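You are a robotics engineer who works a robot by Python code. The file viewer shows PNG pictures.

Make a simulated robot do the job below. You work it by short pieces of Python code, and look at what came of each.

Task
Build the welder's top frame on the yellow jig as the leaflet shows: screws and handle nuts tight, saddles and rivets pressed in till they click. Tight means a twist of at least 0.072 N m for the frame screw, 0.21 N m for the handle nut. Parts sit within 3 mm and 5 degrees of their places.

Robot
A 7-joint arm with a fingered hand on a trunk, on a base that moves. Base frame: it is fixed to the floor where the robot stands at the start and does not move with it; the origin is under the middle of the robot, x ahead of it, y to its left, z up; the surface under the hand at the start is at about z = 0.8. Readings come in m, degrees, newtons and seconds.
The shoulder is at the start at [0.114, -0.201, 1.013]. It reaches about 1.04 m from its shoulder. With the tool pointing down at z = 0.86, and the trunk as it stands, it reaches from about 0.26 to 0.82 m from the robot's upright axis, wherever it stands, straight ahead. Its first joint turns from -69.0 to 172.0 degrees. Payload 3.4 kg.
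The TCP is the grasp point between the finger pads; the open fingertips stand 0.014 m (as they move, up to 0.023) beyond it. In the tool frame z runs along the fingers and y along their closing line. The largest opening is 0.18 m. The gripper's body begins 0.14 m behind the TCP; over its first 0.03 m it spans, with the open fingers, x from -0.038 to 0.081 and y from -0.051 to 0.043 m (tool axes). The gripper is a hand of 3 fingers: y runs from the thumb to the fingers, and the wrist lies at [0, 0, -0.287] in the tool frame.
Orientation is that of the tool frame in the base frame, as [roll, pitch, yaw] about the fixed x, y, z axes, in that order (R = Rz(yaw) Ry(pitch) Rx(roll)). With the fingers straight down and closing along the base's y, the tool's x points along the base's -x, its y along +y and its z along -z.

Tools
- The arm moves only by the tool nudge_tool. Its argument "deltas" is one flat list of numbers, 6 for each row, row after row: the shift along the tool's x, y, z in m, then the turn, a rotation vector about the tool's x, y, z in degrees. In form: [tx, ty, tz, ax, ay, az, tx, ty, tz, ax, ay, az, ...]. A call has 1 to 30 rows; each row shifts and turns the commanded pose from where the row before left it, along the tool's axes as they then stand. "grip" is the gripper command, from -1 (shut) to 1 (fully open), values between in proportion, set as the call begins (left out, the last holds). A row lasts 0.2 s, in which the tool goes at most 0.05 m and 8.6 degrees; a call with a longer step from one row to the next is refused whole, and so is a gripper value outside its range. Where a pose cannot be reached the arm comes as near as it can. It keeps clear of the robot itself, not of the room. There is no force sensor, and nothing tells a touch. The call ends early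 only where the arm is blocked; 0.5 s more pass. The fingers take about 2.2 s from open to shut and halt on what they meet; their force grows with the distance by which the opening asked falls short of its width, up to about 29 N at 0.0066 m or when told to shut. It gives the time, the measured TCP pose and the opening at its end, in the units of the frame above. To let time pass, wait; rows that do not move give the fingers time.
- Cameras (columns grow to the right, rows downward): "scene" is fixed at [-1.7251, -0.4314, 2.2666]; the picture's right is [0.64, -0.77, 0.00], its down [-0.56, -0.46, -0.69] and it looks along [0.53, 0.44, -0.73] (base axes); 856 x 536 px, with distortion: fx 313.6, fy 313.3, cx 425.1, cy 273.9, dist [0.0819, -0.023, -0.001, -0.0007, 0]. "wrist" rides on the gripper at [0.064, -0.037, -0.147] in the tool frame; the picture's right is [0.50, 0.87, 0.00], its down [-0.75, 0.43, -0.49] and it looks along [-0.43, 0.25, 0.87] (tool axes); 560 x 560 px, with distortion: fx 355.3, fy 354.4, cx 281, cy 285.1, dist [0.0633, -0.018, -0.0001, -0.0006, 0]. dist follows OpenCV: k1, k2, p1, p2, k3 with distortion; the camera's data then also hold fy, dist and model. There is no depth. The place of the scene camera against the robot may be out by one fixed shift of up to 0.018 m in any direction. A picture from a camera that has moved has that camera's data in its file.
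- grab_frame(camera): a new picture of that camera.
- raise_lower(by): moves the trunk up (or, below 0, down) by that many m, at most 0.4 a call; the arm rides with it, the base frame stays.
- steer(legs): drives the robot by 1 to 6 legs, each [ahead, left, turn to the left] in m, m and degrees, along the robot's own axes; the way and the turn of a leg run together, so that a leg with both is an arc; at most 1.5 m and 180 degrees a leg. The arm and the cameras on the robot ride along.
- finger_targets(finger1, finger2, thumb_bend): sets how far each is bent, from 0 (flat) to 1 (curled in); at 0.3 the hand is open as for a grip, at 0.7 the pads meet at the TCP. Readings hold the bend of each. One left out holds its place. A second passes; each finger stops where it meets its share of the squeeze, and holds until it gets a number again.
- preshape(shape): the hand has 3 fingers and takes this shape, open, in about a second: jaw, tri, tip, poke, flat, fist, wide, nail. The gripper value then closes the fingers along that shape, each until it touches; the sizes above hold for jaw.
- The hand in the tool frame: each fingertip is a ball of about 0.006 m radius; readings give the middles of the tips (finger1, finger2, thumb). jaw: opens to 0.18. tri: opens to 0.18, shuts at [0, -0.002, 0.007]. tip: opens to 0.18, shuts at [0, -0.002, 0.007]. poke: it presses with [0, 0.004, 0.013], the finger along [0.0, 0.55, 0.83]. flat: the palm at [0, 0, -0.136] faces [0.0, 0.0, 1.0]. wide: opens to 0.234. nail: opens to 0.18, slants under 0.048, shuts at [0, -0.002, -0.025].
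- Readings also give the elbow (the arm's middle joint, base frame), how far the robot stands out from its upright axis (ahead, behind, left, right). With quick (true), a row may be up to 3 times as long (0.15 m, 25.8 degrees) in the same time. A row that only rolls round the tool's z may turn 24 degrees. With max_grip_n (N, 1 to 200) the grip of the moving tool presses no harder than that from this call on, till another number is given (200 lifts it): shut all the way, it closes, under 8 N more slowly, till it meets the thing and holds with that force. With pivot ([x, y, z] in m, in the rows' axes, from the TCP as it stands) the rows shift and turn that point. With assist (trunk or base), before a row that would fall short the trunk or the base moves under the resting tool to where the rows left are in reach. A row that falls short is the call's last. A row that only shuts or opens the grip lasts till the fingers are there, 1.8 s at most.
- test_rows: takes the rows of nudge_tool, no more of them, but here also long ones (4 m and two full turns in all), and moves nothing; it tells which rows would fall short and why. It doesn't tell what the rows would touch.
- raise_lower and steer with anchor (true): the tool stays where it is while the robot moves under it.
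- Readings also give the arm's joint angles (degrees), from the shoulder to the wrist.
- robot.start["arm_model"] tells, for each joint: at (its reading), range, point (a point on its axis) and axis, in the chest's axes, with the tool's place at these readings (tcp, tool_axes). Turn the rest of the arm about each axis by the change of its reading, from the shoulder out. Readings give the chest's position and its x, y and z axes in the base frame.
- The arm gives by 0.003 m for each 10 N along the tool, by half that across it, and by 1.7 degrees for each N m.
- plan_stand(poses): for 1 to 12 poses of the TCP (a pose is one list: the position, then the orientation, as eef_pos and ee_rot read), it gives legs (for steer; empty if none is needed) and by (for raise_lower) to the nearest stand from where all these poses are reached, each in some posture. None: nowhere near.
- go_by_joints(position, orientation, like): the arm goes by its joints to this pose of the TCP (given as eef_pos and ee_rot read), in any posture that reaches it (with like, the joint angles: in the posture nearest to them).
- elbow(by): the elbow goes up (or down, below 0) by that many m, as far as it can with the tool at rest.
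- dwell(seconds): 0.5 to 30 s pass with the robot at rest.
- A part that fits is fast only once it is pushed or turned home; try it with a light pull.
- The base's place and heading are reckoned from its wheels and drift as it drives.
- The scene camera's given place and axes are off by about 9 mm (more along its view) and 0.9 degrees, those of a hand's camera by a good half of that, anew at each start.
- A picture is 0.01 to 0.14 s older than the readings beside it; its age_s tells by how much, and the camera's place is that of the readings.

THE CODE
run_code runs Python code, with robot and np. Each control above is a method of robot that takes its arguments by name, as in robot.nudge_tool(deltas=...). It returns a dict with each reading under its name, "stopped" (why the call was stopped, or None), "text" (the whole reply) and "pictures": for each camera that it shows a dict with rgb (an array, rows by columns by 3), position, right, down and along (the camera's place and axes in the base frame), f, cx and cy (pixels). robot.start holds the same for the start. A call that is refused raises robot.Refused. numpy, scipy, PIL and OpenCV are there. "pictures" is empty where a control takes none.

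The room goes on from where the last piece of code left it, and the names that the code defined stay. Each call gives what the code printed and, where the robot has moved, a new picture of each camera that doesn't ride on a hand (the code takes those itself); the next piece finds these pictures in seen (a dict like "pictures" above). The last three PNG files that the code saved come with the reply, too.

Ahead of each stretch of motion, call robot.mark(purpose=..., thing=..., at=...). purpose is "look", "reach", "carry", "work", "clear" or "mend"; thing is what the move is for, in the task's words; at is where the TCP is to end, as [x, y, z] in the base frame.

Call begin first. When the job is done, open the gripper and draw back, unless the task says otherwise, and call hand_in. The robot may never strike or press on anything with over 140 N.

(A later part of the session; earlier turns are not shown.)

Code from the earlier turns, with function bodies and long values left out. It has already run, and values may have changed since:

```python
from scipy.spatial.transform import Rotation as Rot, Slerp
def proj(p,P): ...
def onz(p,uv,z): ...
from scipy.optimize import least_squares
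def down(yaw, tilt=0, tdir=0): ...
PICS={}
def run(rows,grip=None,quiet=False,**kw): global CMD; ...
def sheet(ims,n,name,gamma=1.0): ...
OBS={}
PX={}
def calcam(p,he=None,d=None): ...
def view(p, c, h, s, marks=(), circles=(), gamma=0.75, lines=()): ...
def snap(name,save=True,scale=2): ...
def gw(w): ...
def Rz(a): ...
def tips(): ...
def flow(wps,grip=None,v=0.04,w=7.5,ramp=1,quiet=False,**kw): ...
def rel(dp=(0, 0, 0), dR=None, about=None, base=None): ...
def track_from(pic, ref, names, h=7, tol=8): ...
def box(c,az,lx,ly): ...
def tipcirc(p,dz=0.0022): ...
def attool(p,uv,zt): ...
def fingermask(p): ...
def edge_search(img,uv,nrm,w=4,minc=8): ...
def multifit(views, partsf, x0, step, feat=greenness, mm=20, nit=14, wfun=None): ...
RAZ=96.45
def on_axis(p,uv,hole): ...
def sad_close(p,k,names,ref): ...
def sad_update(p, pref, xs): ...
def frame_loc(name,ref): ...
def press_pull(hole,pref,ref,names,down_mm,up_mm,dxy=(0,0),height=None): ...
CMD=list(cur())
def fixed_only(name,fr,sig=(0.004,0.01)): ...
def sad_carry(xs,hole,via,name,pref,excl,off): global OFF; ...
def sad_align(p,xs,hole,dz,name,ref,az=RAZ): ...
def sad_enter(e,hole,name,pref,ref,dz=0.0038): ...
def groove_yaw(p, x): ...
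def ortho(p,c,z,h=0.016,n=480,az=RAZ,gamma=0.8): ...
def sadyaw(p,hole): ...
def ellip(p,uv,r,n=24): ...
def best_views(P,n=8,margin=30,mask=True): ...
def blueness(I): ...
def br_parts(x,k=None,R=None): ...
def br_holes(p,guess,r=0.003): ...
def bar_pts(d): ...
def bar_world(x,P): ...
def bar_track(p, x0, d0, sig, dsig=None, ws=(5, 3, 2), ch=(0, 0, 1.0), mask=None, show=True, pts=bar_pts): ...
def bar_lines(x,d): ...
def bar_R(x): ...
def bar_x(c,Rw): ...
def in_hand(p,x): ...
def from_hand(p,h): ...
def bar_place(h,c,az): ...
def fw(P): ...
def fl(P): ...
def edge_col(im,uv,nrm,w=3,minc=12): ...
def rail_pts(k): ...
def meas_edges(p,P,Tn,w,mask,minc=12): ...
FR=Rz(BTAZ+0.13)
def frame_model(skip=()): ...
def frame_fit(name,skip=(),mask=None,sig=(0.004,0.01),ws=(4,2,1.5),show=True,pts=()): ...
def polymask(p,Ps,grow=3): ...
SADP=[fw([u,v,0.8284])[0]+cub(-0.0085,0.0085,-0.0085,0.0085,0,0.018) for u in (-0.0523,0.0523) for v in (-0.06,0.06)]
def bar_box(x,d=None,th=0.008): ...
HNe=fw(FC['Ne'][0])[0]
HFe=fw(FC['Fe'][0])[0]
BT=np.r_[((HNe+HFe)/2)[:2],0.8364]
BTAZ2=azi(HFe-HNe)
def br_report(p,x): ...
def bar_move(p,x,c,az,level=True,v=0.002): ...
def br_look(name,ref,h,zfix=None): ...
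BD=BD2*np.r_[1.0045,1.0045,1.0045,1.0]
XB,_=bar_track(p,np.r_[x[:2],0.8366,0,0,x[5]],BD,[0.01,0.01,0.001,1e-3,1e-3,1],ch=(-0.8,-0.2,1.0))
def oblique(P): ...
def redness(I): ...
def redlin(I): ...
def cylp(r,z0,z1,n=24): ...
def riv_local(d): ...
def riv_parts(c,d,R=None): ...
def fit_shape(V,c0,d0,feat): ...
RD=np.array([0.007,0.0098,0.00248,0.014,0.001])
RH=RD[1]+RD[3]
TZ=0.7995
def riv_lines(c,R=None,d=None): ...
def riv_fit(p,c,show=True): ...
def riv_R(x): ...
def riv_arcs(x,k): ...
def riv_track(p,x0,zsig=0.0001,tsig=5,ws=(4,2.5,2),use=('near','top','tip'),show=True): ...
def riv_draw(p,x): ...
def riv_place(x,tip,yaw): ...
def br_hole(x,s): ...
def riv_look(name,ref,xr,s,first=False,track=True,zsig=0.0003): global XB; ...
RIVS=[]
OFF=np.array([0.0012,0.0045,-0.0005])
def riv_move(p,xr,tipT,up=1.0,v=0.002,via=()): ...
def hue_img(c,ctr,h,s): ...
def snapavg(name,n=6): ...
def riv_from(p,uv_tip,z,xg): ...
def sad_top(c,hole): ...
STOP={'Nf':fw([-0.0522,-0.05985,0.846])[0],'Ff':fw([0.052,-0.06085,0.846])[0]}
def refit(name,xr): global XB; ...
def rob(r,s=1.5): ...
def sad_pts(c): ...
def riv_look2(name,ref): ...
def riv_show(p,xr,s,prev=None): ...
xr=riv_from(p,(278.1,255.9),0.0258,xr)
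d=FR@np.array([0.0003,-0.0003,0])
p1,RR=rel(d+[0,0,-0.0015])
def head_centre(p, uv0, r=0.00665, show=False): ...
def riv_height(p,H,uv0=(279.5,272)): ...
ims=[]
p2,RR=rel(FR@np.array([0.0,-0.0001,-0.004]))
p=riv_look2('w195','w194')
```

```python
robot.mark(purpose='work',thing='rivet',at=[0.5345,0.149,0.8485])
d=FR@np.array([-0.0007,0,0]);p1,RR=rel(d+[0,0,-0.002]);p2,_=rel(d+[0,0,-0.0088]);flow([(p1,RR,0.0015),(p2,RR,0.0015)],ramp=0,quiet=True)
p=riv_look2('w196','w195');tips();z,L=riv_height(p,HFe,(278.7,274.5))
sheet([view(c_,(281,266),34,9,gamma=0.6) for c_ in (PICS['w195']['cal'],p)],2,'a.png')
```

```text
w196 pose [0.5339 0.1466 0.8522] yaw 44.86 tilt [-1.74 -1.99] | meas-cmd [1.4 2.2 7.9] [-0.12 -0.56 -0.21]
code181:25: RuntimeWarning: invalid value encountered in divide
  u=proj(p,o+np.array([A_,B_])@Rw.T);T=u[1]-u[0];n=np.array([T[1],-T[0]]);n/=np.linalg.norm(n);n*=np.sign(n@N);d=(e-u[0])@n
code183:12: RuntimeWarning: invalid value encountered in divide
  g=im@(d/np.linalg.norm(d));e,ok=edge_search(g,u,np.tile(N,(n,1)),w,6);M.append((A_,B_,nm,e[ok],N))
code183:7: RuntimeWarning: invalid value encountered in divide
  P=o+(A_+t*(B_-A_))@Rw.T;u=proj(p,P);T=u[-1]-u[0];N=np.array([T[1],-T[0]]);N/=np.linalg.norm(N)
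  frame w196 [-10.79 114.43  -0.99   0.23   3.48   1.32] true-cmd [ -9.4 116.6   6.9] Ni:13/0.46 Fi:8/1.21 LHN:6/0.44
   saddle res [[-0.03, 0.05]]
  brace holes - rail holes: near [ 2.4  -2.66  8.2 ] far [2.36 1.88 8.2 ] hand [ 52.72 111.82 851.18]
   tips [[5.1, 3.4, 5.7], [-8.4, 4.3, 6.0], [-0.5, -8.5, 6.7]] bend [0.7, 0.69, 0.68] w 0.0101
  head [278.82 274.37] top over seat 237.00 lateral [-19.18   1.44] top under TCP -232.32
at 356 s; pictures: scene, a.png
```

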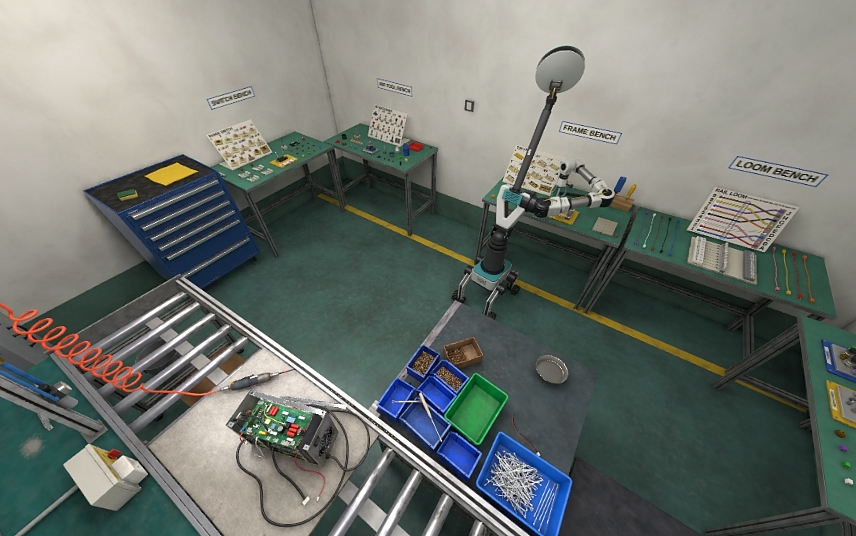

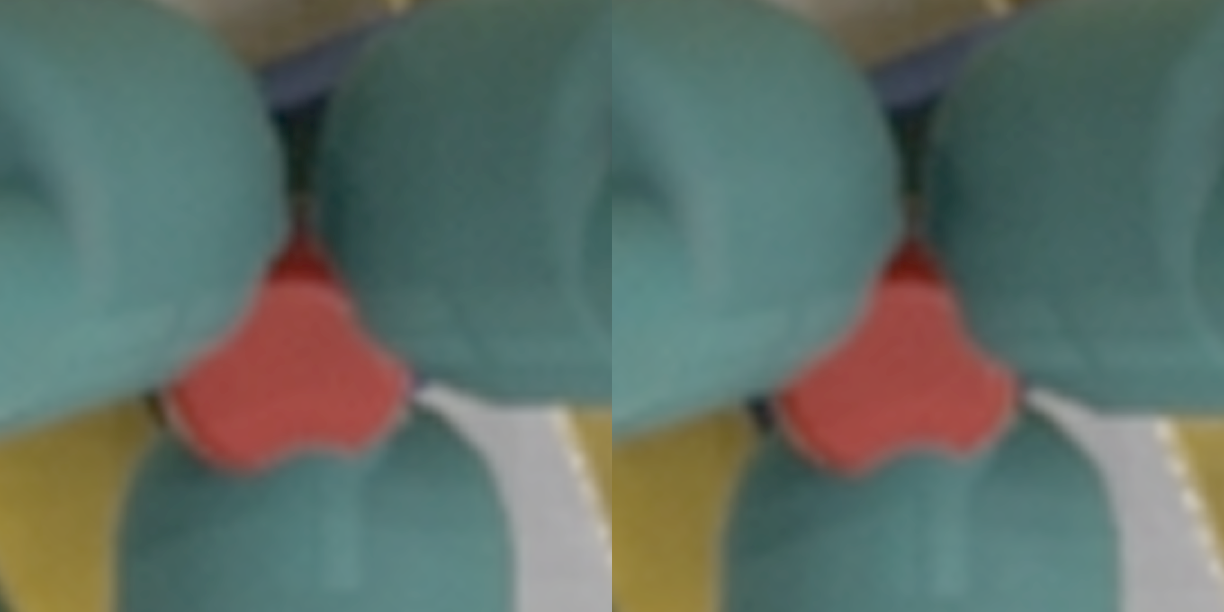

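```python
def sad_pts(c):
    out=[];m=fingermask(c)
    for k,P in STOP.items():
        u=proj(c,P+box([0,0,0],RAZ,0.007,0.008))
        if all(6<a<553 and 6<b<553 and not m[int(b),int(a)] for a,b in u):
            try:
                uv=sad_top(c,np.r_[P[:2],0.8284])
                if np.linalg.norm(uv-proj(c,P)[0])<6: out.append((P,uv,1.5))
            except Exception as ex: pass
    return out
def carry_cal(name,ref):
    q=PICS[ref];a0,R0=q['pose'];d=np.r_[q['cal']['pose'][0]-a0,Rot.from_matrix(q['cal']['pose'][1]@R0.T).as_rotvec()];PICS[name]['cal']=calcam(PICS[name],None,d);return PICS[name]['cal']
XB=np.r_[BT[:2]+(FR@[0.00055,-0.0004,0])[:2],0.8367,0,0,np.radians(6.55)]
p=refit('w195',xr);riv_height(p,HFe,(278.7,274.5))
p=carry_cal('w196','w195');p=frame_fit('w196',skip=('Ne','Fe'),mask=fingermask(p)|polymask(p,SADP+[bar_box(XB)],4),ws=(6,3),show=False);p=refit('w196',xr);riv_height(p,HFe,(278.7,274.5))
view(p,(280,280),280,2,lines=bar_lines(XB,BD)+[P for k,P,T_ in frame_model(('Ne','Fe'))]).save('b.png')
```

```text
frame w195 [-0.    2.25 -1.19  0.19 -0.09 -0.1 ] true-cmd [ 1.3  4.8 -0.1] No:34/0.16 Ni:27/0.16 Fi:50/0.31 Fo:34/0.35 LHF:20/0.14 Lb:7/0.34 Lo:6/0.15
   saddle res [[0.26, 0.02], [-0.0, -0.23]]
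  brace holes - rail holes: near [ 0.55 -0.72  8.48] far [ 0.58 -0.12  8.48] hand [ 51.24  -0.51 852.91]
  head [278.81 274.15] top over seat 4.21 lateral [ 0.61 -0.13] top under TCP 2.20
  frame w196 [ 0.11  4.87 -1.81 -0.07  0.82 -0.05] true-cmd [1.5 7.1 6.1] No:34/0.09 Ni:27/0.09 Fi:49/0.19 Fo:34/0.12 LHF:20/0.19 Lb:7/0.28 Lo:6/0.30
   saddle res []
  brace holes - rail holes: near [0.56 1.23 8.31] far [0.59 1.26 8.31] hand [ 50.99   1.74 850.37]
  head [278.53 274.34] top over seat 6.14 lateral [-0.18  0.04] top under TCP -2.27
at 356 s; pictures: b.png
```

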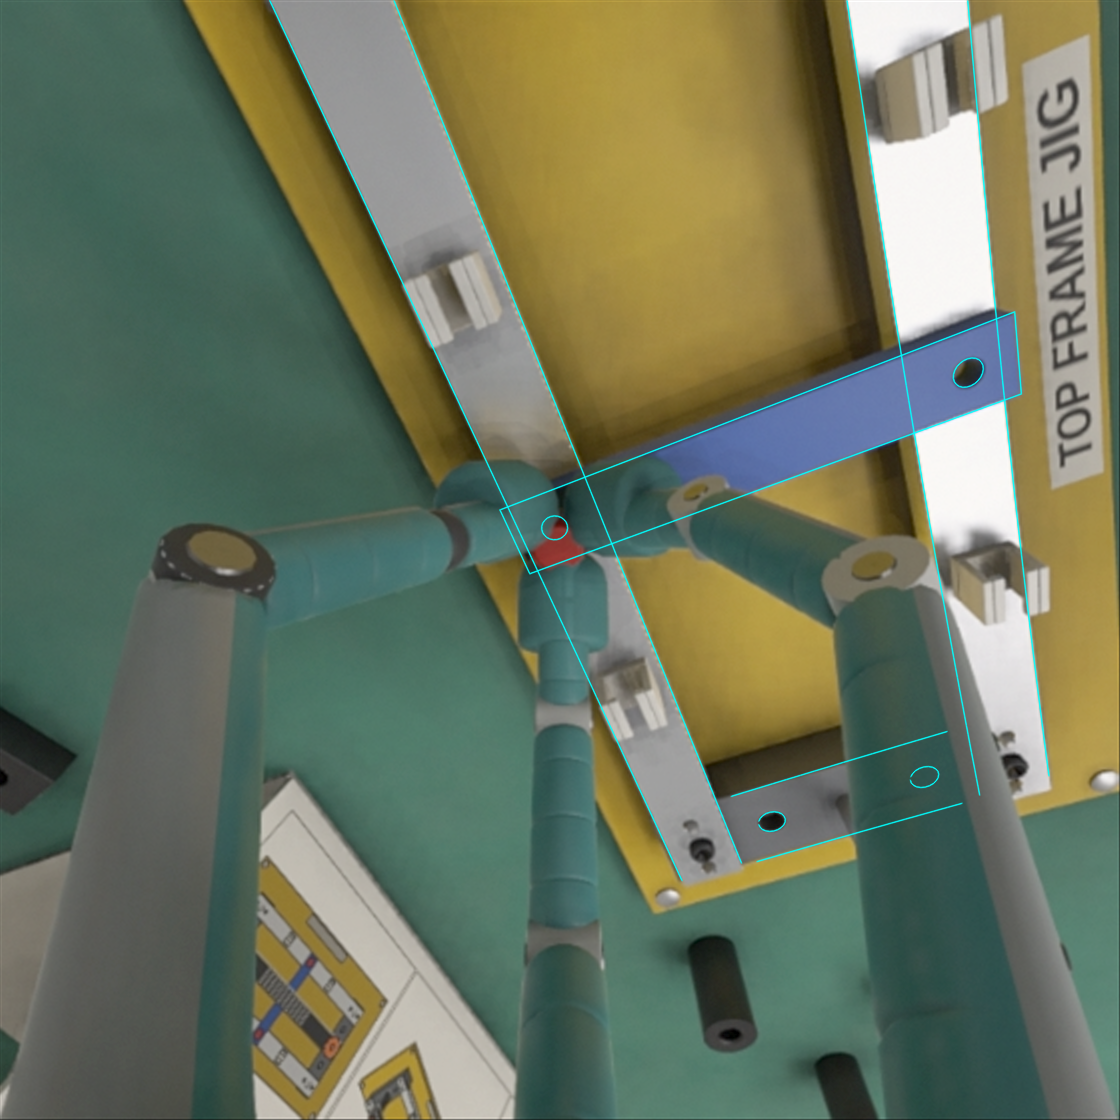

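```python
for k,P in STOP.items(): PX['t'+k]=P
PX['tNd']=fw([-0.0523,0.06,0.846])[0];PX['tFd']=fw([0.0521,0.0594,0.846])[0]
TN=['tNf','tFf','tNd','tFd','sLF','sLN','sRF','sRN','LHF','LHN','RHF','RHN']
def set_ref(name,names=TN):
    c=PICS[name]['cal'];m=fingermask(c)
    for k in [k for k in OBS if k[0]==name]: del OBS[k]
    for n in names:
        u=proj(c,PX[n])[0]
        if 10<u[0]<550 and 10<u[1]<550 and not m[int(u[1]),int(u[0])]: OBS[(name,n)]=(u,1.0)
    print('  ref',name,[k[1] for k in OBS if k[0]==name])
def floc(name,ref,h=12,tol=10,sig=(0.004,0.015),show=True):
    P0=PICS[name]
    for k in [k for k in OBS if k[0]==name]: del OBS[k]
    ns=track_from(name,ref,[k[1] for k in list(OBS) if k[0]==ref],h=h,tol=tol);q=PICS[ref]['cal']
    X=np.array([onz(q,OBS[(ref,n)][0],PX[n][2])[0] for n in ns]);uv=np.array([OBS[(name,n)][0] for n in ns])
    a0,R0=PICS[ref]['pose'];d0=np.r_[q['pose'][0]-a0,Rot.from_matrix(q['pose'][1]@R0.T).as_rotvec()]
    f=lambda d:np.r_[((proj(calcam(P0,None,d),X)-uv)/0.15).ravel(),(d-d0)[:3]/sig[0],(d-d0)[3:]/sig[1]]
    s=least_squares(f,d0,x_scale=0.001,loss='soft_l1',f_scale=1.5);c=P0['cal']=calcam(P0,None,s.x);e=np.linalg.norm(proj(c,X)-uv,axis=1)
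    if show: print('  floc',name,dict(zip(ns,np.round(e,2).tolist())),'corr',np.round(s.x*np.r_[[1000]*3,[57.3]*3],2),'true-cmd',np.round((c['pose'][0]-P0['cmd'][0])*1000,1),'hand',np.round(fl(c['pose'][0])[0]*1000,2))
    return c
def br_meas(p,extra=()):
    global XB
    a,R=p['pose'];rm=polymask(p,[a+cylp(0.008,-0.03,0)]+RIVS+list(extra),3)
    XB,_=bar_track(p,np.r_[XB[:2],0.8367,0,0,XB[5]],BD,[0.01,0.01,0.0002,3e-4,3e-4,1],ch=(-0.8,-0.2,1.0),mask=fingermask(p)|rm,show=False)
    print('  brace holes - rail holes: near',np.round((br_hole(XB,-1)-HNe)@FR*1000,2),'far',np.round((br_hole(XB,1)-HFe)@FR*1000,2))
set_ref('w195')
for k in ('w194','w196'):
    p=floc(k,'w195');br_meas(p);riv_height(p,HFe,(278.7,274.5))
```

```text
ref w195 ['tNf', 'tFf', 'tNd', 'tFd', 'sLF', 'LHF']
  floc w194 {'tNf': 0.17, 'tFf': 0.19, 'tNd': 0.07, 'tFd': 0.04, 'sLF': 0.03, 'LHF': 0.12} corr [ 0.19  2.22 -0.32  0.15 -0.05 -0.08] true-cmd [ 0.6  5.  -0.3] hand [ 50.54  -0.16 856.79]
  brace holes - rail holes: near [ 0.49 -0.79  8.49] far [ 0.52 -0.03  8.49]
  head [278.7  273.68] top over seat 7.76 lateral [-0.1   0.02] top under TCP 2.53
  floc w196 {'tFf': 0.03, 'tNd': 0.06, 'tFd': 0.03, 'sLF': 0.03, 'LHF': 0.1} corr [-0.15  2.92 -0.34  0.2  -0.07 -0.08] true-cmd [1.2 5.1 7.6] hand [ 50.5   -0.17 851.84]
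  brace holes - rail holes: near [ 0.54 -0.71  8.47] far [ 0.57 -0.09  8.47]
  head [278.45 274.32] top over seat 3.50 lateral [ 0.01 -0.  ] top under TCP 1.84
at 356 s; pictures: none, as the robot has not moved
```

```python
pp,RR=rel((0,0,0.0075));flow([(pp,RR,0.004)],ramp=0,quiet=True)
run(np.zeros((1,6)),grip=gw(0.022),quiet=True);tips()
p=snap('w197',False);p=floc('w197','w195');br_meas(p)
a,R=p['pose'];u0=proj(p,np.r_[HFe[:2],0.8485])[0];z,L=riv_height(p,HFe,u0)
sheet([view(p,(281,266),34,9,gamma=0.6,lines=riv_lines(np.r_[HFe[:2],z-RH])[1:]),view(p,(281,266),34,9,gamma=0.6)],2,'a.png')
```

```text
tips [[15.5, 8.4, 7.7], [-15.0, 9.0, 7.4], [0.0, -18.1, 6.1]] bend [0.65, 0.65, 0.65] w 0.0224
w197 pose [0.5324 0.1464 0.8521] yaw 44.95 tilt [-2.18 -2.22] | meas-cmd [-0.2  2.   0.4] [-0.35 -0.12 -0.11]
  floc w197 {'tNf': 0.3, 'tFf': 0.55, 'tFd': 0.12, 'sLF': 0.14, 'LHF': 0.05} corr [ 1.01  1.86  0.45  0.23 -0.17 -0.13] true-cmd [0.8 3.9 0.8] hand [ 49.95  -1.34 852.56]
  brace holes - rail holes: near [ 0.28 -0.89  8.  ] far [ 0.31 -0.25  8.01]
  head [277.9  273.36] top over seat 0.33 lateral [ 0.12 -0.03] top under TCP 5.73
at 358 s; pictures: scene, a.png
```

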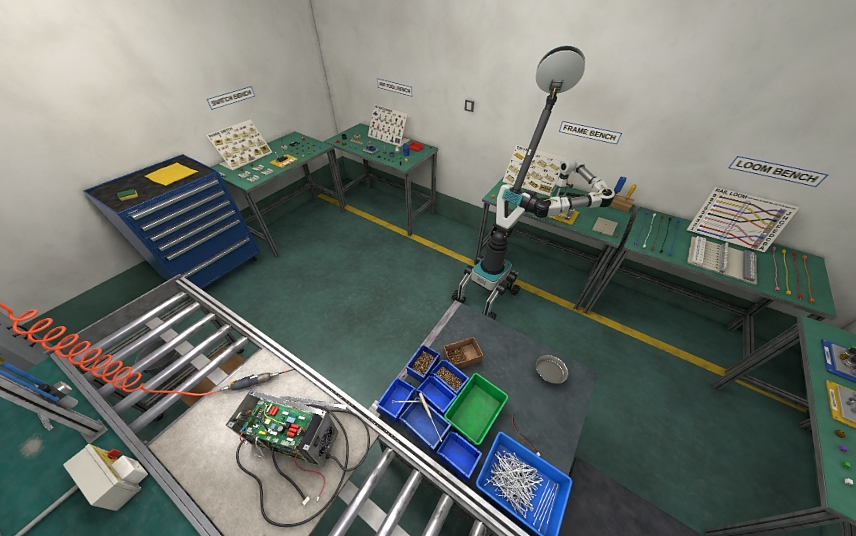

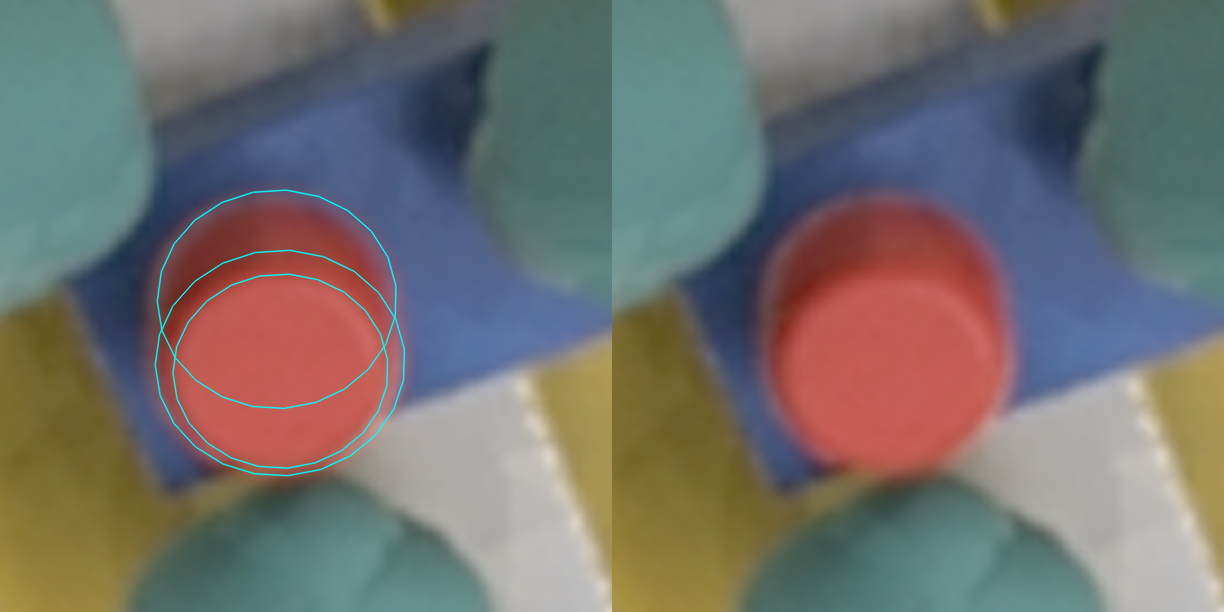

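```python
def to_true(p,target,Rt,via=(),v=0.004,grip=None,**kw):
    a,R=p['pose'];dR=Rt@R.T
    flow([(CMD[0]+OFF+(np.array(t)-a),dR@CMD[1],v) for t in list(via)+[target]],ramp=0,quiet=True,grip=grip,**kw)
RVF=np.r_[HFe[:2],0.8468];Rp=down(45)
to_true(p,RVF+[0,0,0.0178]-Rp@[0.0003,-0.0002,0],Rp,v=0.007)
run(np.zeros((1,6)),grip=-1,max_grip_n=12,quiet=True);tips()
p=snap('w198',False);p=floc('w198','w195');a,R=p['pose'];print('  rivet top in tool',np.round(R.T@(RVF-a)*1000,2))
sheet([view(p,(281,262),34,9,gamma=0.6,lines=riv_lines(RVF-[0,0,RH])[1:],circles=tipcirc(p)),view(p,(281,262),34,9,gamma=0.6)],2,'a.png')
```

```text
tips [[5.2, 4.1, 7.0], [-5.0, 3.9, 7.2], [0.4, -4.1, 7.2]] bend [0.7, 0.7, 0.71] w 0.0002
w198 pose [0.5359 0.1481 0.863 ] yaw 45.02 tilt [ 0.   -0.12] | meas-cmd [ 1.1  2.4 -0.8] [-0.23 -0.29 -0.24]
  floc w198 {'tNf': 0.63, 'tFf': 0.31, 'tNd': 0.27, 'tFd': 0.11, 'sLF': 0.05, 'LHF': 0.18} corr [-0.24  2.56  0.28  0.13  0.02 -0.25] true-cmd [ 0.9  5.  -0.6] hand [ 52.53   0.83 863.24]
  rivet top in tool [ 1.11 -0.92 16.44]
at 361 s; pictures: scene, a.png
```

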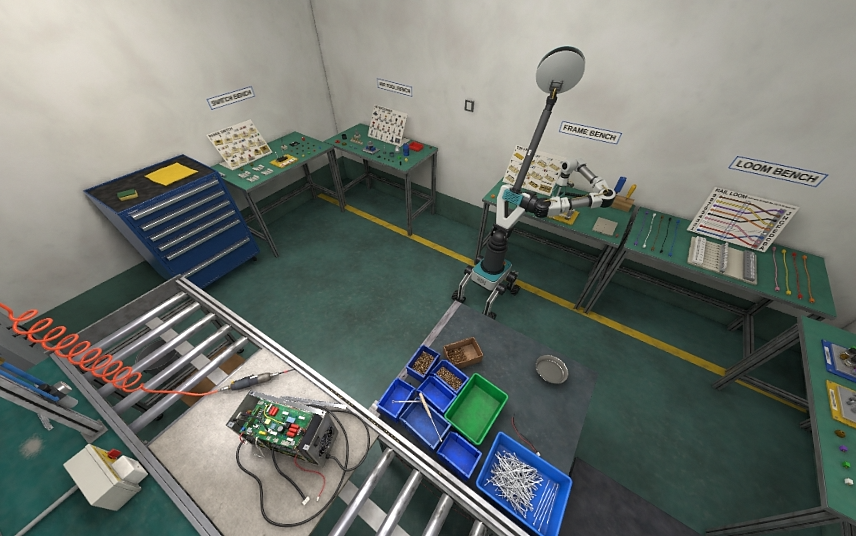

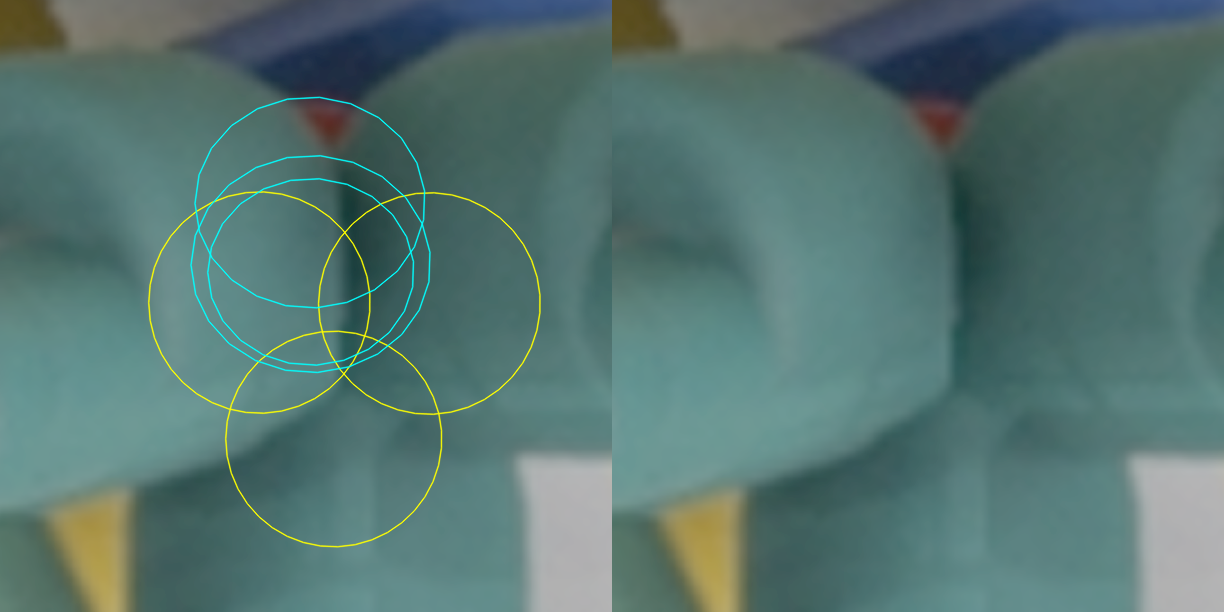

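```python
d=R@np.array([0.0004,-0.0019,0]);p1,RR=rel(d);p2,_=rel(d+[0,0,-0.0115]);flow([(p1,RR,0.002),(p2,RR,0.002)],ramp=0,quiet=True);tips()
p=snap('w199',False);p=floc('w199','w195');a,R=p['pose'];print('  rivet top in tool',np.round(R.T@(RVF-a)*1000,2));br_meas(p)
sheet([view(p,(281,262),34,9,gamma=0.6,lines=riv_lines(RVF-[0,0,RH])[1:],circles=tipcirc(p)),view(p,(281,262),34,9,gamma=0.6)],2,'a.png')
```

```text
tips [[5.4, 4.2, 6.1], [-5.0, 3.9, 7.2], [-0.1, -3.6, 5.9]] bend [0.7, 0.7, 0.71] w 0.0003
w199 pose [0.5361 0.1471 0.8612] yaw 44.95 tilt [0.27 0.04] | meas-cmd [0.2 3.  9. ] [-0.07 -0.55 -0.31]
  floc w199 {'tFf': 0.06, 'tNd': 0.1, 'tFd': 0.07, 'sLF': 0.04, 'LHF': 0.04} corr [ 0.68  2.82  0.05  0.26  0.03 -0.15] true-cmd [0.9 5.9 9. ] hand [ 53.53  -0.04 861.3 ]
  rivet top in tool [ 1.46  0.38 14.49]
  brace holes - rail holes: near [ 0.88 -0.82  9.  ] far [ 0.91 -0.62  9.01]
at 363 s; pictures: scene, a.png
```

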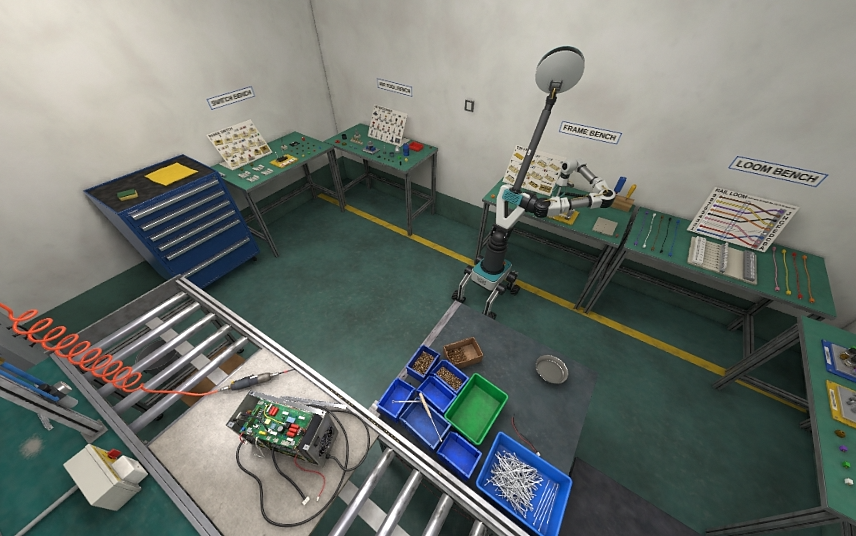

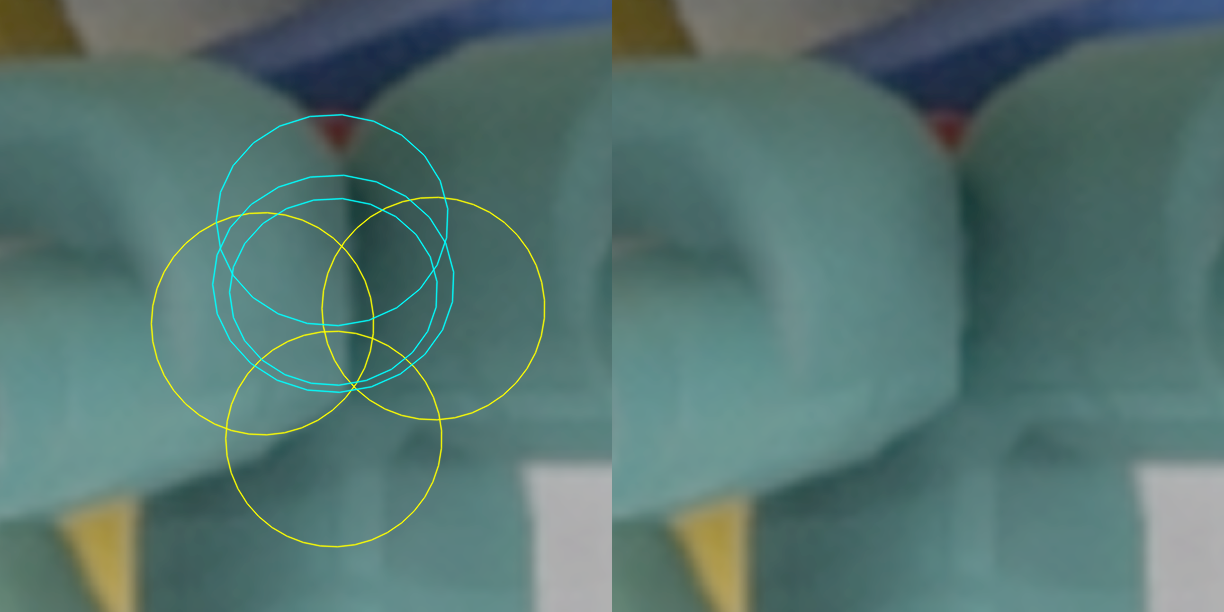

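```python
pp,RR=rel((0,0,0.0105));flow([(pp,RR,0.006)],ramp=0,quiet=True)
run(np.zeros((1,6)),grip=gw(0.022),quiet=True);tips()
p=snap('w200',False);p=floc('w200','w195');br_meas(p)
u0=proj(p,np.r_[HFe[:2],0.8465])[0];z,L=riv_height(p,HFe,u0)
x_,_=bar_track(p,XB,BD,[0.01,0.01,0.003,0.03,0.03,1],ch=(-0.8,-0.2,1.0),mask=fingermask(p)|polymask(p,[HFe+cylp(0.008,0.008,0.02)],3))
sheet([view(p,(281,262),34,9,gamma=0.6,lines=riv_lines(np.r_[HFe[:2],z-RH])[1:]+bar_lines(XB,BD)),view(p,(281,262),34,9,gamma=0.6)],2,'a.png')
sheet([view(PICS[k]['cal'],tuple(proj(PICS[k]['cal'],HNe+[0,0,0.008])[0]),40,7,gamma=0.8) for k in ('w195','w199','w200')],3,'b.png')
```

```text
tips [[14.5, 8.9, 7.1], [-14.7, 8.9, 6.9], [0.5, -18.3, 7.1]] bend [0.65, 0.65, 0.65] w 0.0214
w200 pose [0.536  0.1461 0.8626] yaw 44.98 tilt [ 0.02 -0.2 ] | meas-cmd [ 0.2  2.  -0.2] [-0.31 -0.31 -0.28]
  floc w200 {'tNf': 0.16, 'tFf': 0.25, 'tFd': 0.09, 'sLF': 0.05, 'LHF': 0.12} corr [ 0.63  2.31 -0.79  0.23  0.24 -0.17] true-cmd [ 0.8  4.3 -1. ] hand [ 53.23  -1.52 861.78]
  brace holes - rail holes: near [ 0.72 -0.53  8.9 ] far [ 0.75 -0.65  8.9 ]
  head [284.21 262.76] top over seat 0.18 lateral [ 0.05 -0.01] top under TCP 15.11
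  bar [0.4836 0.1433 0.8367] tilt [ 1.67 -0.84] az 5.83  {'h-1': (16, -0.16), 'x-1': (8, -0.06), 'x1': (1, 0.02), 'y-1': (32, -0.01), 'y1': (19, -0.03)} rms 0.18
at 365 s; pictures: scene, a.png, b.png
```

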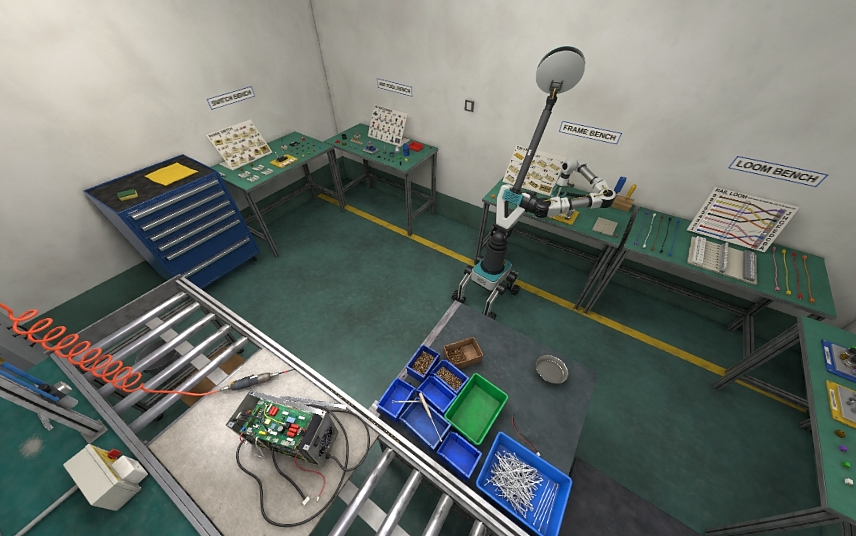

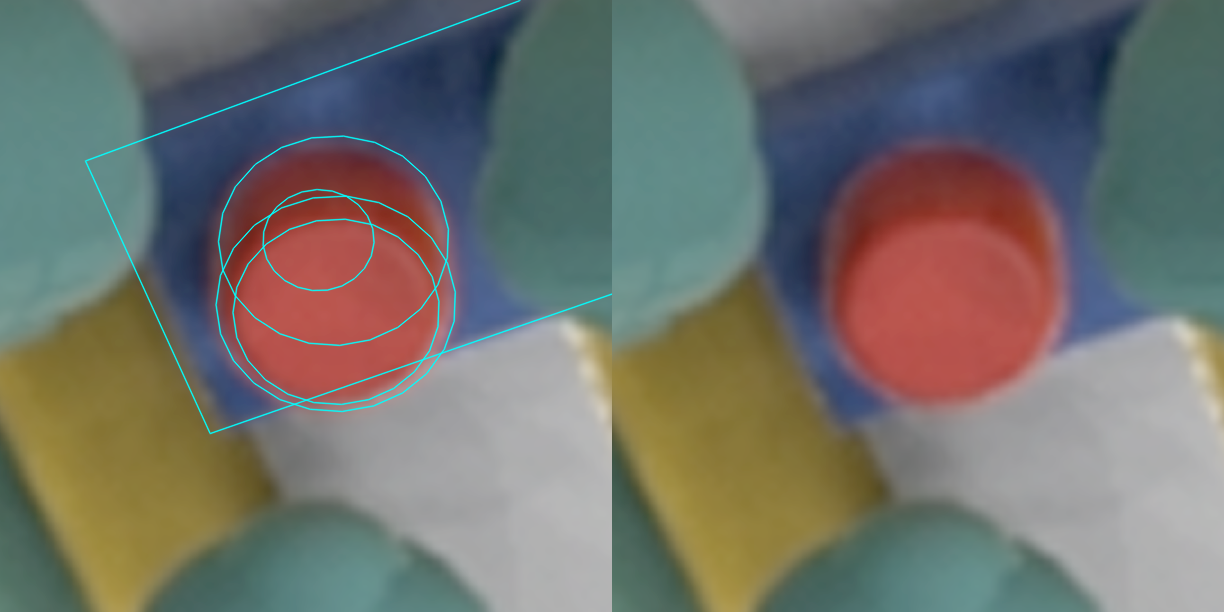

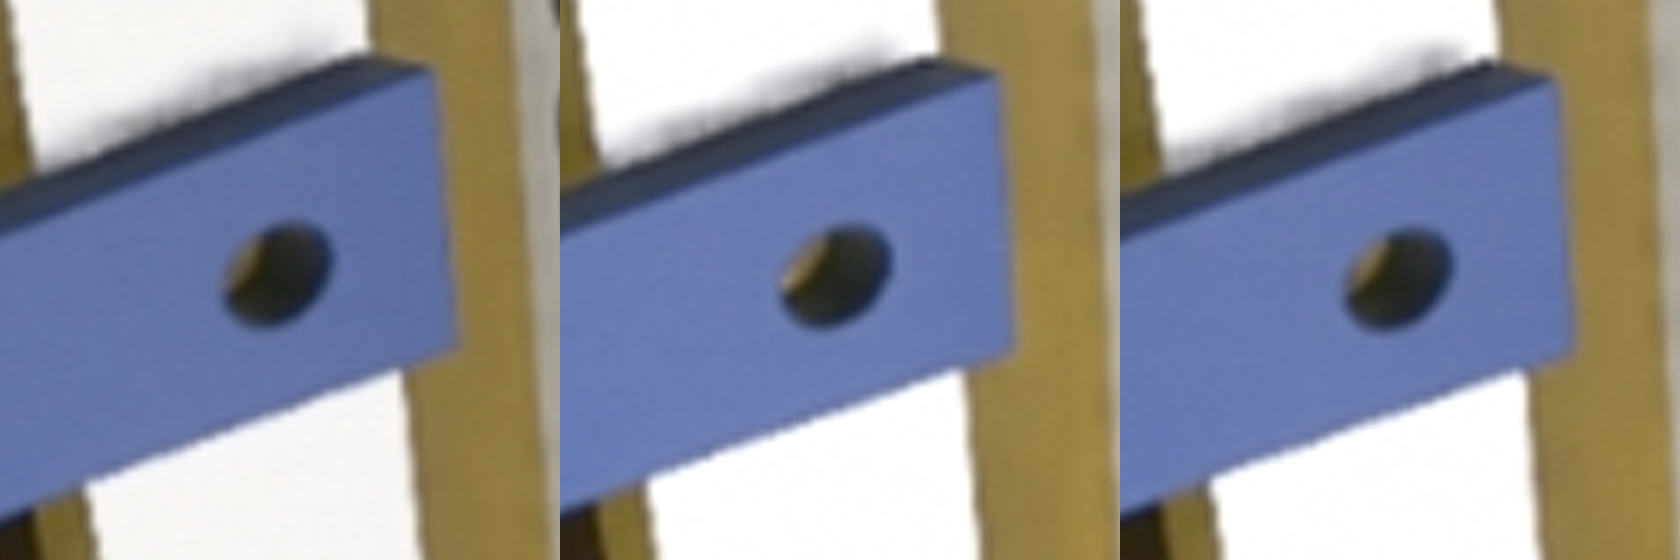

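```python
a,R=p['pose'];RVF=np.r_[HFe[:2],0.8467];T=np.r_[(RVF-R@[0.0003,-0.0002,0])[:2],0.8523];to_true(p,T,R,v=0.004)
run(np.zeros((1,6)),grip=-1,max_grip_n=4,quiet=True);tips()
p=snap('w201',False)
pp,RR=rel((0,0,0.005));flow([(pp,RR,0.0025)],ramp=0,quiet=True);tips();q=snap('w202',False)
p=floc('w201','w195');riv_height(p,HFe,proj(p,RVF)[0]);q=floc('w202','w195',sig=(0.004,0.03));riv_height(q,HFe,proj(q,RVF)[0]);br_meas(q)
sheet([view(c_,(281,266),34,9,gamma=0.6) for c_ in (p,q)],2,'a.png')
```

```text
tips [[10.5, 5.4, 8.4], [-10.1, 6.4, 8.0], [-0.3, -13.0, 6.8]] bend [0.68, 0.68, 0.67] w 0.0113
w201 pose [0.534  0.1478 0.8527] yaw 44.96 tilt [-0.03 -0.15] | meas-cmd [-0.8  2.6 -0.6] [-0.26 -0.26 -0.29]
   tips [[8.8, 5.6, 8.5], [-10.1, 6.4, 8.0], [0.8, -11.1, 7.5]] bend [0.68, 0.68, 0.68] w 0.0091
w202 pose [0.5357 0.1473 0.8562] yaw 44.96 tilt [-0.06 -0.17] | meas-cmd [ 0.9  2.  -2.1] [-0.28 -0.22 -0.29]
  floc w201 {'tFf': 0.21, 'tNd': 0.5, 'tFd': 0.19, 'sLF': 0.14, 'LHF': 0.16} corr [ 1.33  2.3   0.69  0.14  0.15 -0.14] true-cmd [0.5 4.9 0.1] hand [ 52.12   0.32 853.4 ]
  head [280.84 267.47] top over seat -0.16 lateral [ 0.16 -0.04] top under TCP 7.07
  floc w202 {'tNf': 0.01, 'tFf': 0.08, 'tNd': 0.15, 'tFd': 0.07, 'sLF': 0.01, 'LHF': 0.15} corr [ 0.16  2.36 -1.84  0.11  0.78 -0.07] true-cmd [ 1.1  4.4 -4. ] hand [ 52.62  -0.24 854.34]
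  head [282.11 267.36] top over seat -0.08 lateral [ 0.09 -0.02] top under TCP 7.91
  brace holes - rail holes: near [-0.08 -2.8   8.31] far [-0.11  1.69  8.31]
at 368 s; pictures: scene, a.png
```

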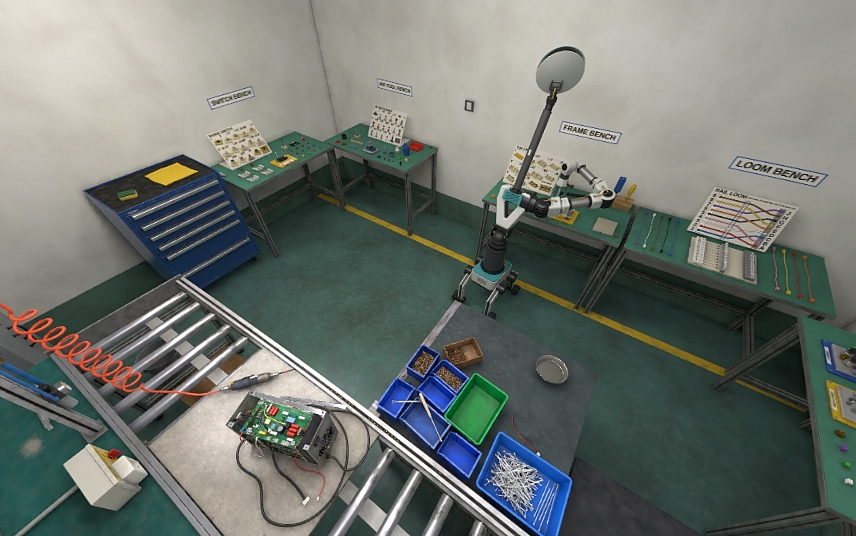

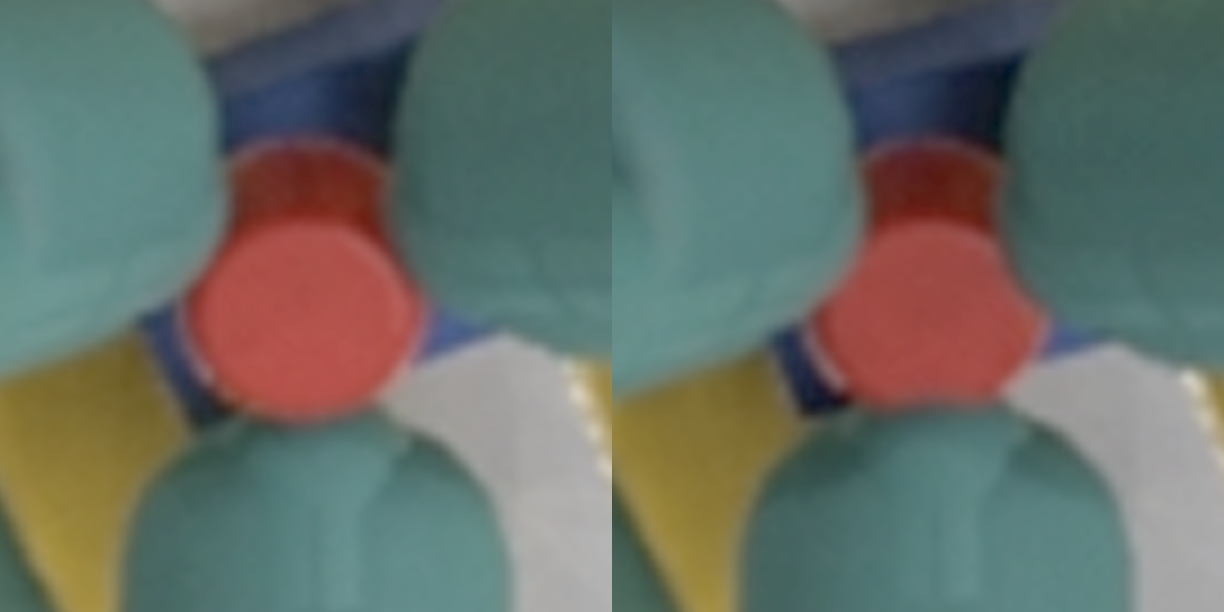

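```python
robot.mark(purpose='clear',thing='rivet',at=[0.535,0.150,0.853])
pp,RR=rel((0,0,-0.0042));flow([(pp,RR,0.004)],ramp=0,quiet=True)
run(np.zeros((1,6)),grip=gw(0.026),quiet=True);tips()
p=snap('w203',False);p=floc('w203','w195');riv_height(p,HFe,proj(p,RVF)[0])
RIVS=[HFe+cylp(0.0075,0.008,0.019)]
XB=np.r_[BT[:2]+(FR@[0.0005,-0.0005,0])[:2],0.8367,0,0,np.radians(6.3)];br_meas(p)
view(p,(280,280),280,2,lines=bar_lines(XB,BD)).save('b.png')
sheet([view(PICS[k]['cal'],tuple(proj(PICS[k]['cal'],HNe+[0,0,0.008])[0]),40,7,gamma=0.8) for k in ('w200','w202','w203')],3,'a.png')
```

```text
tips [[19.4, 11.8, 6.4], [-16.8, 9.3, 6.7], [-0.2, -18.7, 6.0]] bend [0.63, 0.64, 0.64] w 0.028
w203 pose [0.5356 0.1487 0.8534] yaw 44.86 tilt [ 0.05 -0.1 ] | meas-cmd [ 0.7  3.4 -0.7] [-0.21 -0.33 -0.39]
  floc w203 {'tNf': 0.22, 'tFf': 0.34, 'tFd': 0.08, 'sLF': 0.13, 'LHF': 0.18} corr [ 0.09  1.38 -0.64  0.09  0.5  -0.02] true-cmd [ 0.8  4.8 -1.3] hand [ 52.4    0.17 852.76]
  head [281.73 268.28] top over seat 0.02 lateral [ 0.01 -0.  ] top under TCP 6.24
  brace holes - rail holes: near [-0.14 -2.39  8.2 ] far [-0.15  1.19  8.2 ]
at 370 s; pictures: scene, b.png, a.png
```

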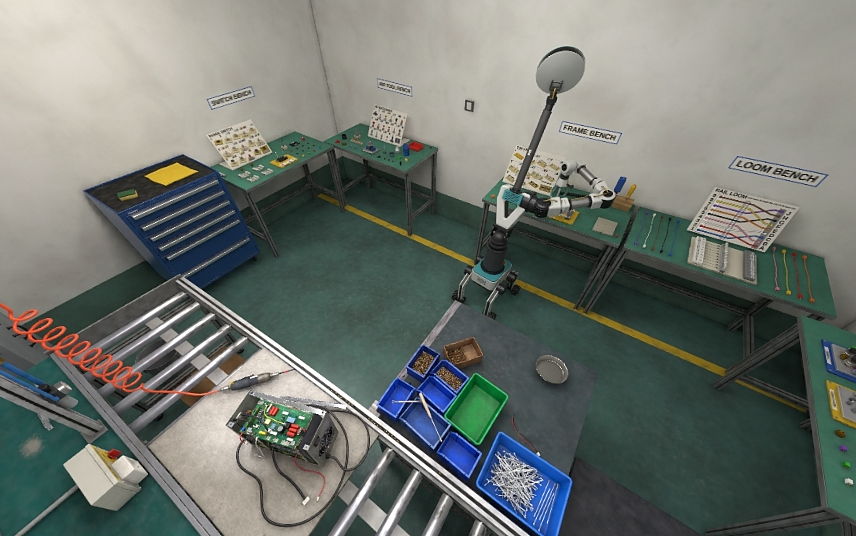

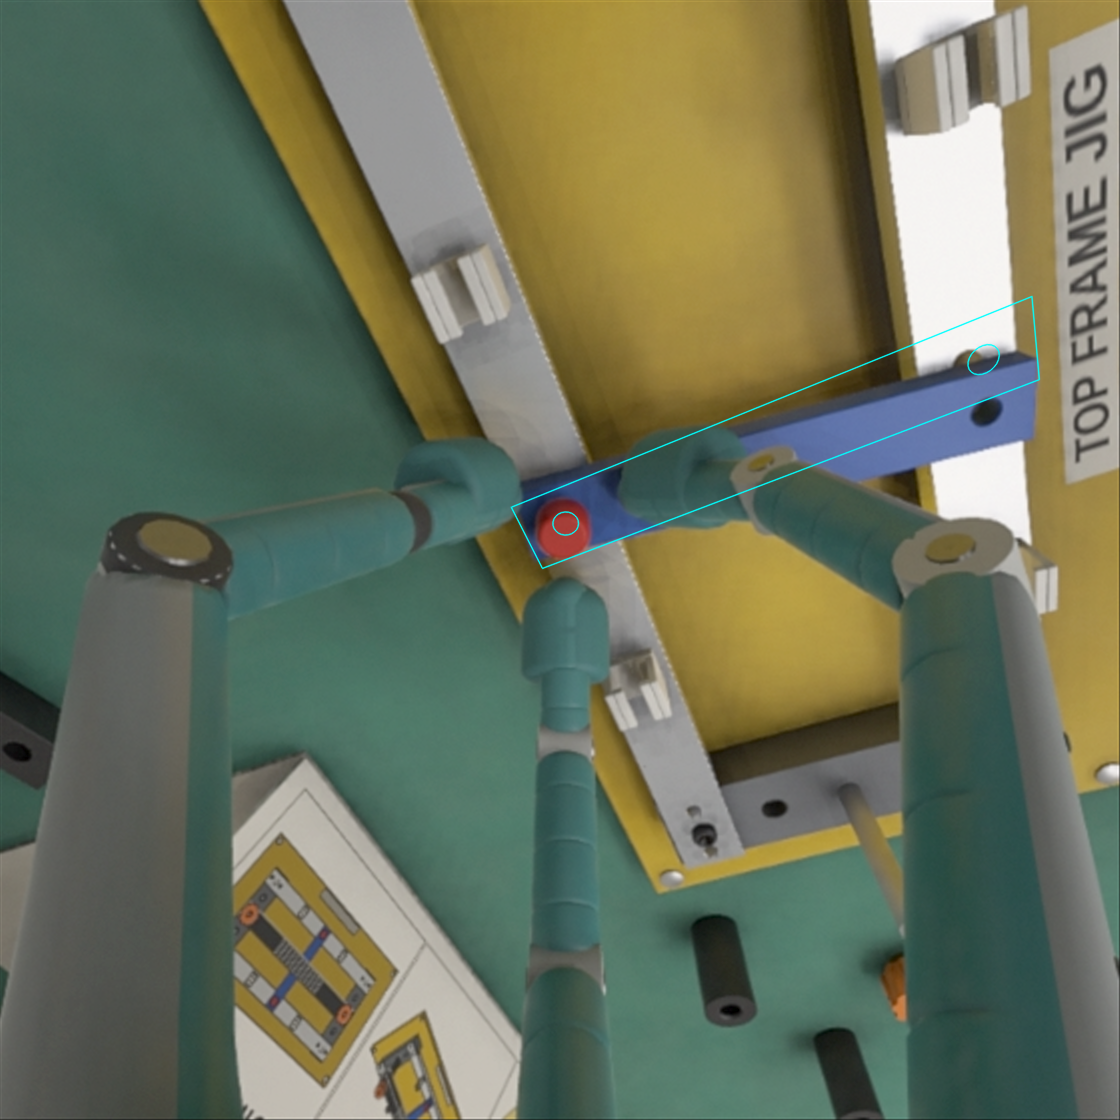

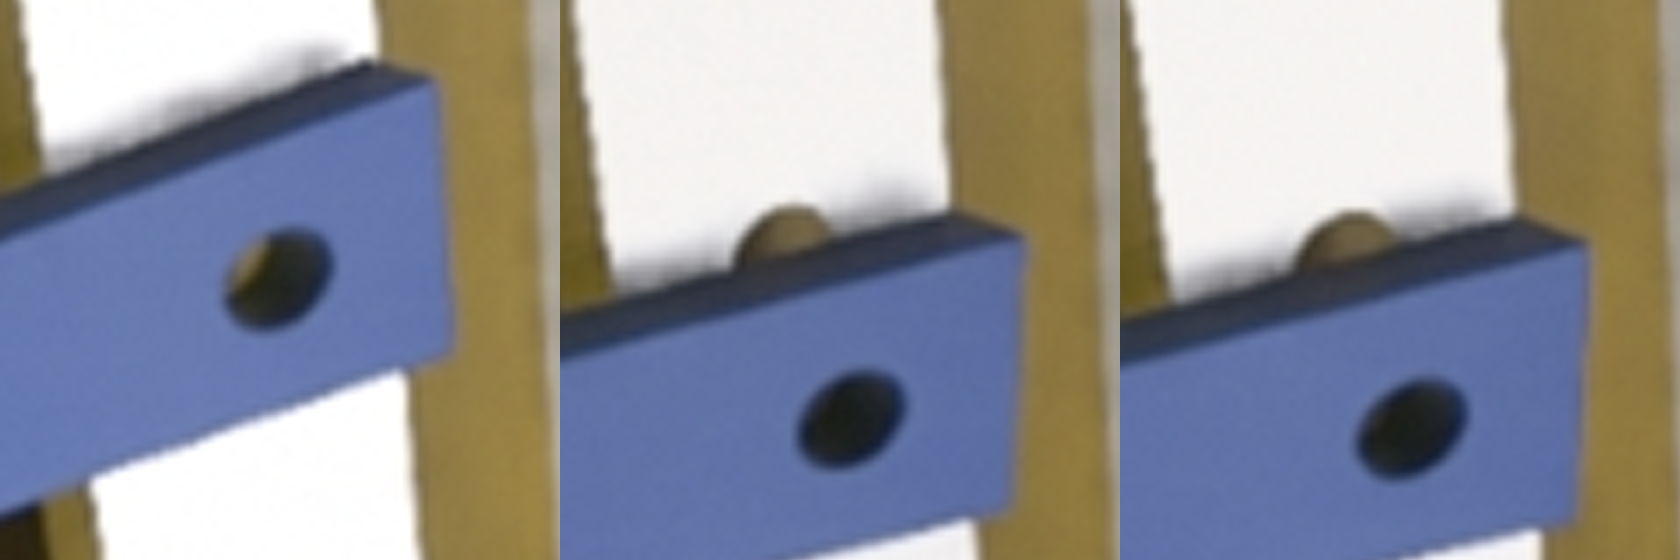

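```python
az0=BTAZ2-5.5;XB=np.r_[(HFe-Rz(az0)@[BD[2],0,0])[:2],0.8367,0,0,np.radians(az0)];br_meas(p);print(np.degrees(XB[5]))
c=PICS['w0']['cal'];V2=np.array([0.474,-0.345,TZ]);V2=riv_fit(c,V2)
print({k:np.round(PX[k][:2],3).tolist() for k in PX if k[0] in 'PQ'})
sheet([view(c,tuple(proj(c,V2)[0]),60,5,lines=riv_lines(V2)),view(p,(400,220),130,2.3,lines=bar_lines(XB,BD))],2,'a.png')
```

```text
brace holes - rail holes: near [ 0.36 10.59  8.12] far [-0.25 -0.31  8.12]
0.24196984337547883
Traceback (most recent call last):
  File "code260", line 2, in riv_fit
    z,rms=multifit([(p,0)],lambda z,k:riv_parts([z[0],z[1],c[2]],RD),c[:2],[2e-4,2e-4],feat=redness,mm=16,wfun=nofinger);c2=np.r_[z,c[2]];a,R=p['pose']
          ~~~~~~~~^^^^^^^^^^^^^^^^^^^^^^^^^^^^^^^^^^^^^^^^^^^^^^^^^^^^^^^^^^^^^^^^^^^^^^^^^^^^^^^^^^^^^^^^^^^^^^^^^^^^^^
  File "code172", line 18, in multifit
    W=np.ones_like(I) if wfun is None else wfun(c,u,h)
                                           ~~~~^^^^^^^
  File "code178", line 11, in nofinger
    m=fingermask(c).astype(np.float32);xs=np.arange(2*h*2)/2;X,Y=np.meshgrid(u[0]-h+xs,u[1]-h+xs);return 1-cv2.remap(m,X.astype(np.float32),Y.astype(np.float32),cv2.INTER_NEAREST)
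      ~~~~~~~~~~^^^
  File "code90", line 10, in fingermask
    for t,az in zip(p['tips'],(30,150,-90)):
                    ~^^^^^^^^
KeyError: 'tips'
at 370 s; pictures: none, as the robot has not moved
```

```python
z,rms=multifit([(c,0)],lambda z,k:riv_parts([z[0],z[1],TZ],RD),V2[:2],[4e-4,4e-4],feat=redness,mm=30);V2=np.r_[z,TZ];print(V2)
print({k:np.round(PX[k][:2],3).tolist() for k in PX if k[0] in 'PQ'})
sheet([view(c,tuple(proj(c,V2)[0]),60,5,lines=riv_lines(V2)),view(p,(400,220),130,2.3,lines=bar_lines(XB,BD))],2,'a.png')
```

```text
[ 0.4711 -0.3437  0.7995]
{'P1': [0.468, -0.206], 'P2': [0.474, -0.25], 'P3': [0.479, -0.294], 'P4': [0.512, -0.202], 'P5': [0.517, -0.245], 'P6': [0.523, -0.289], 'P7': [0.556, -0.196], 'P8': [0.561, -0.24], 'P9': [0.566, -0.284], 'P10': [0.6, -0.191], 'Q1': [0.633, -0.298], 'Q2': [0.618, -0.167], 'Q3': [0.444, -0.188]}
at 370 s; pictures: a.png
```

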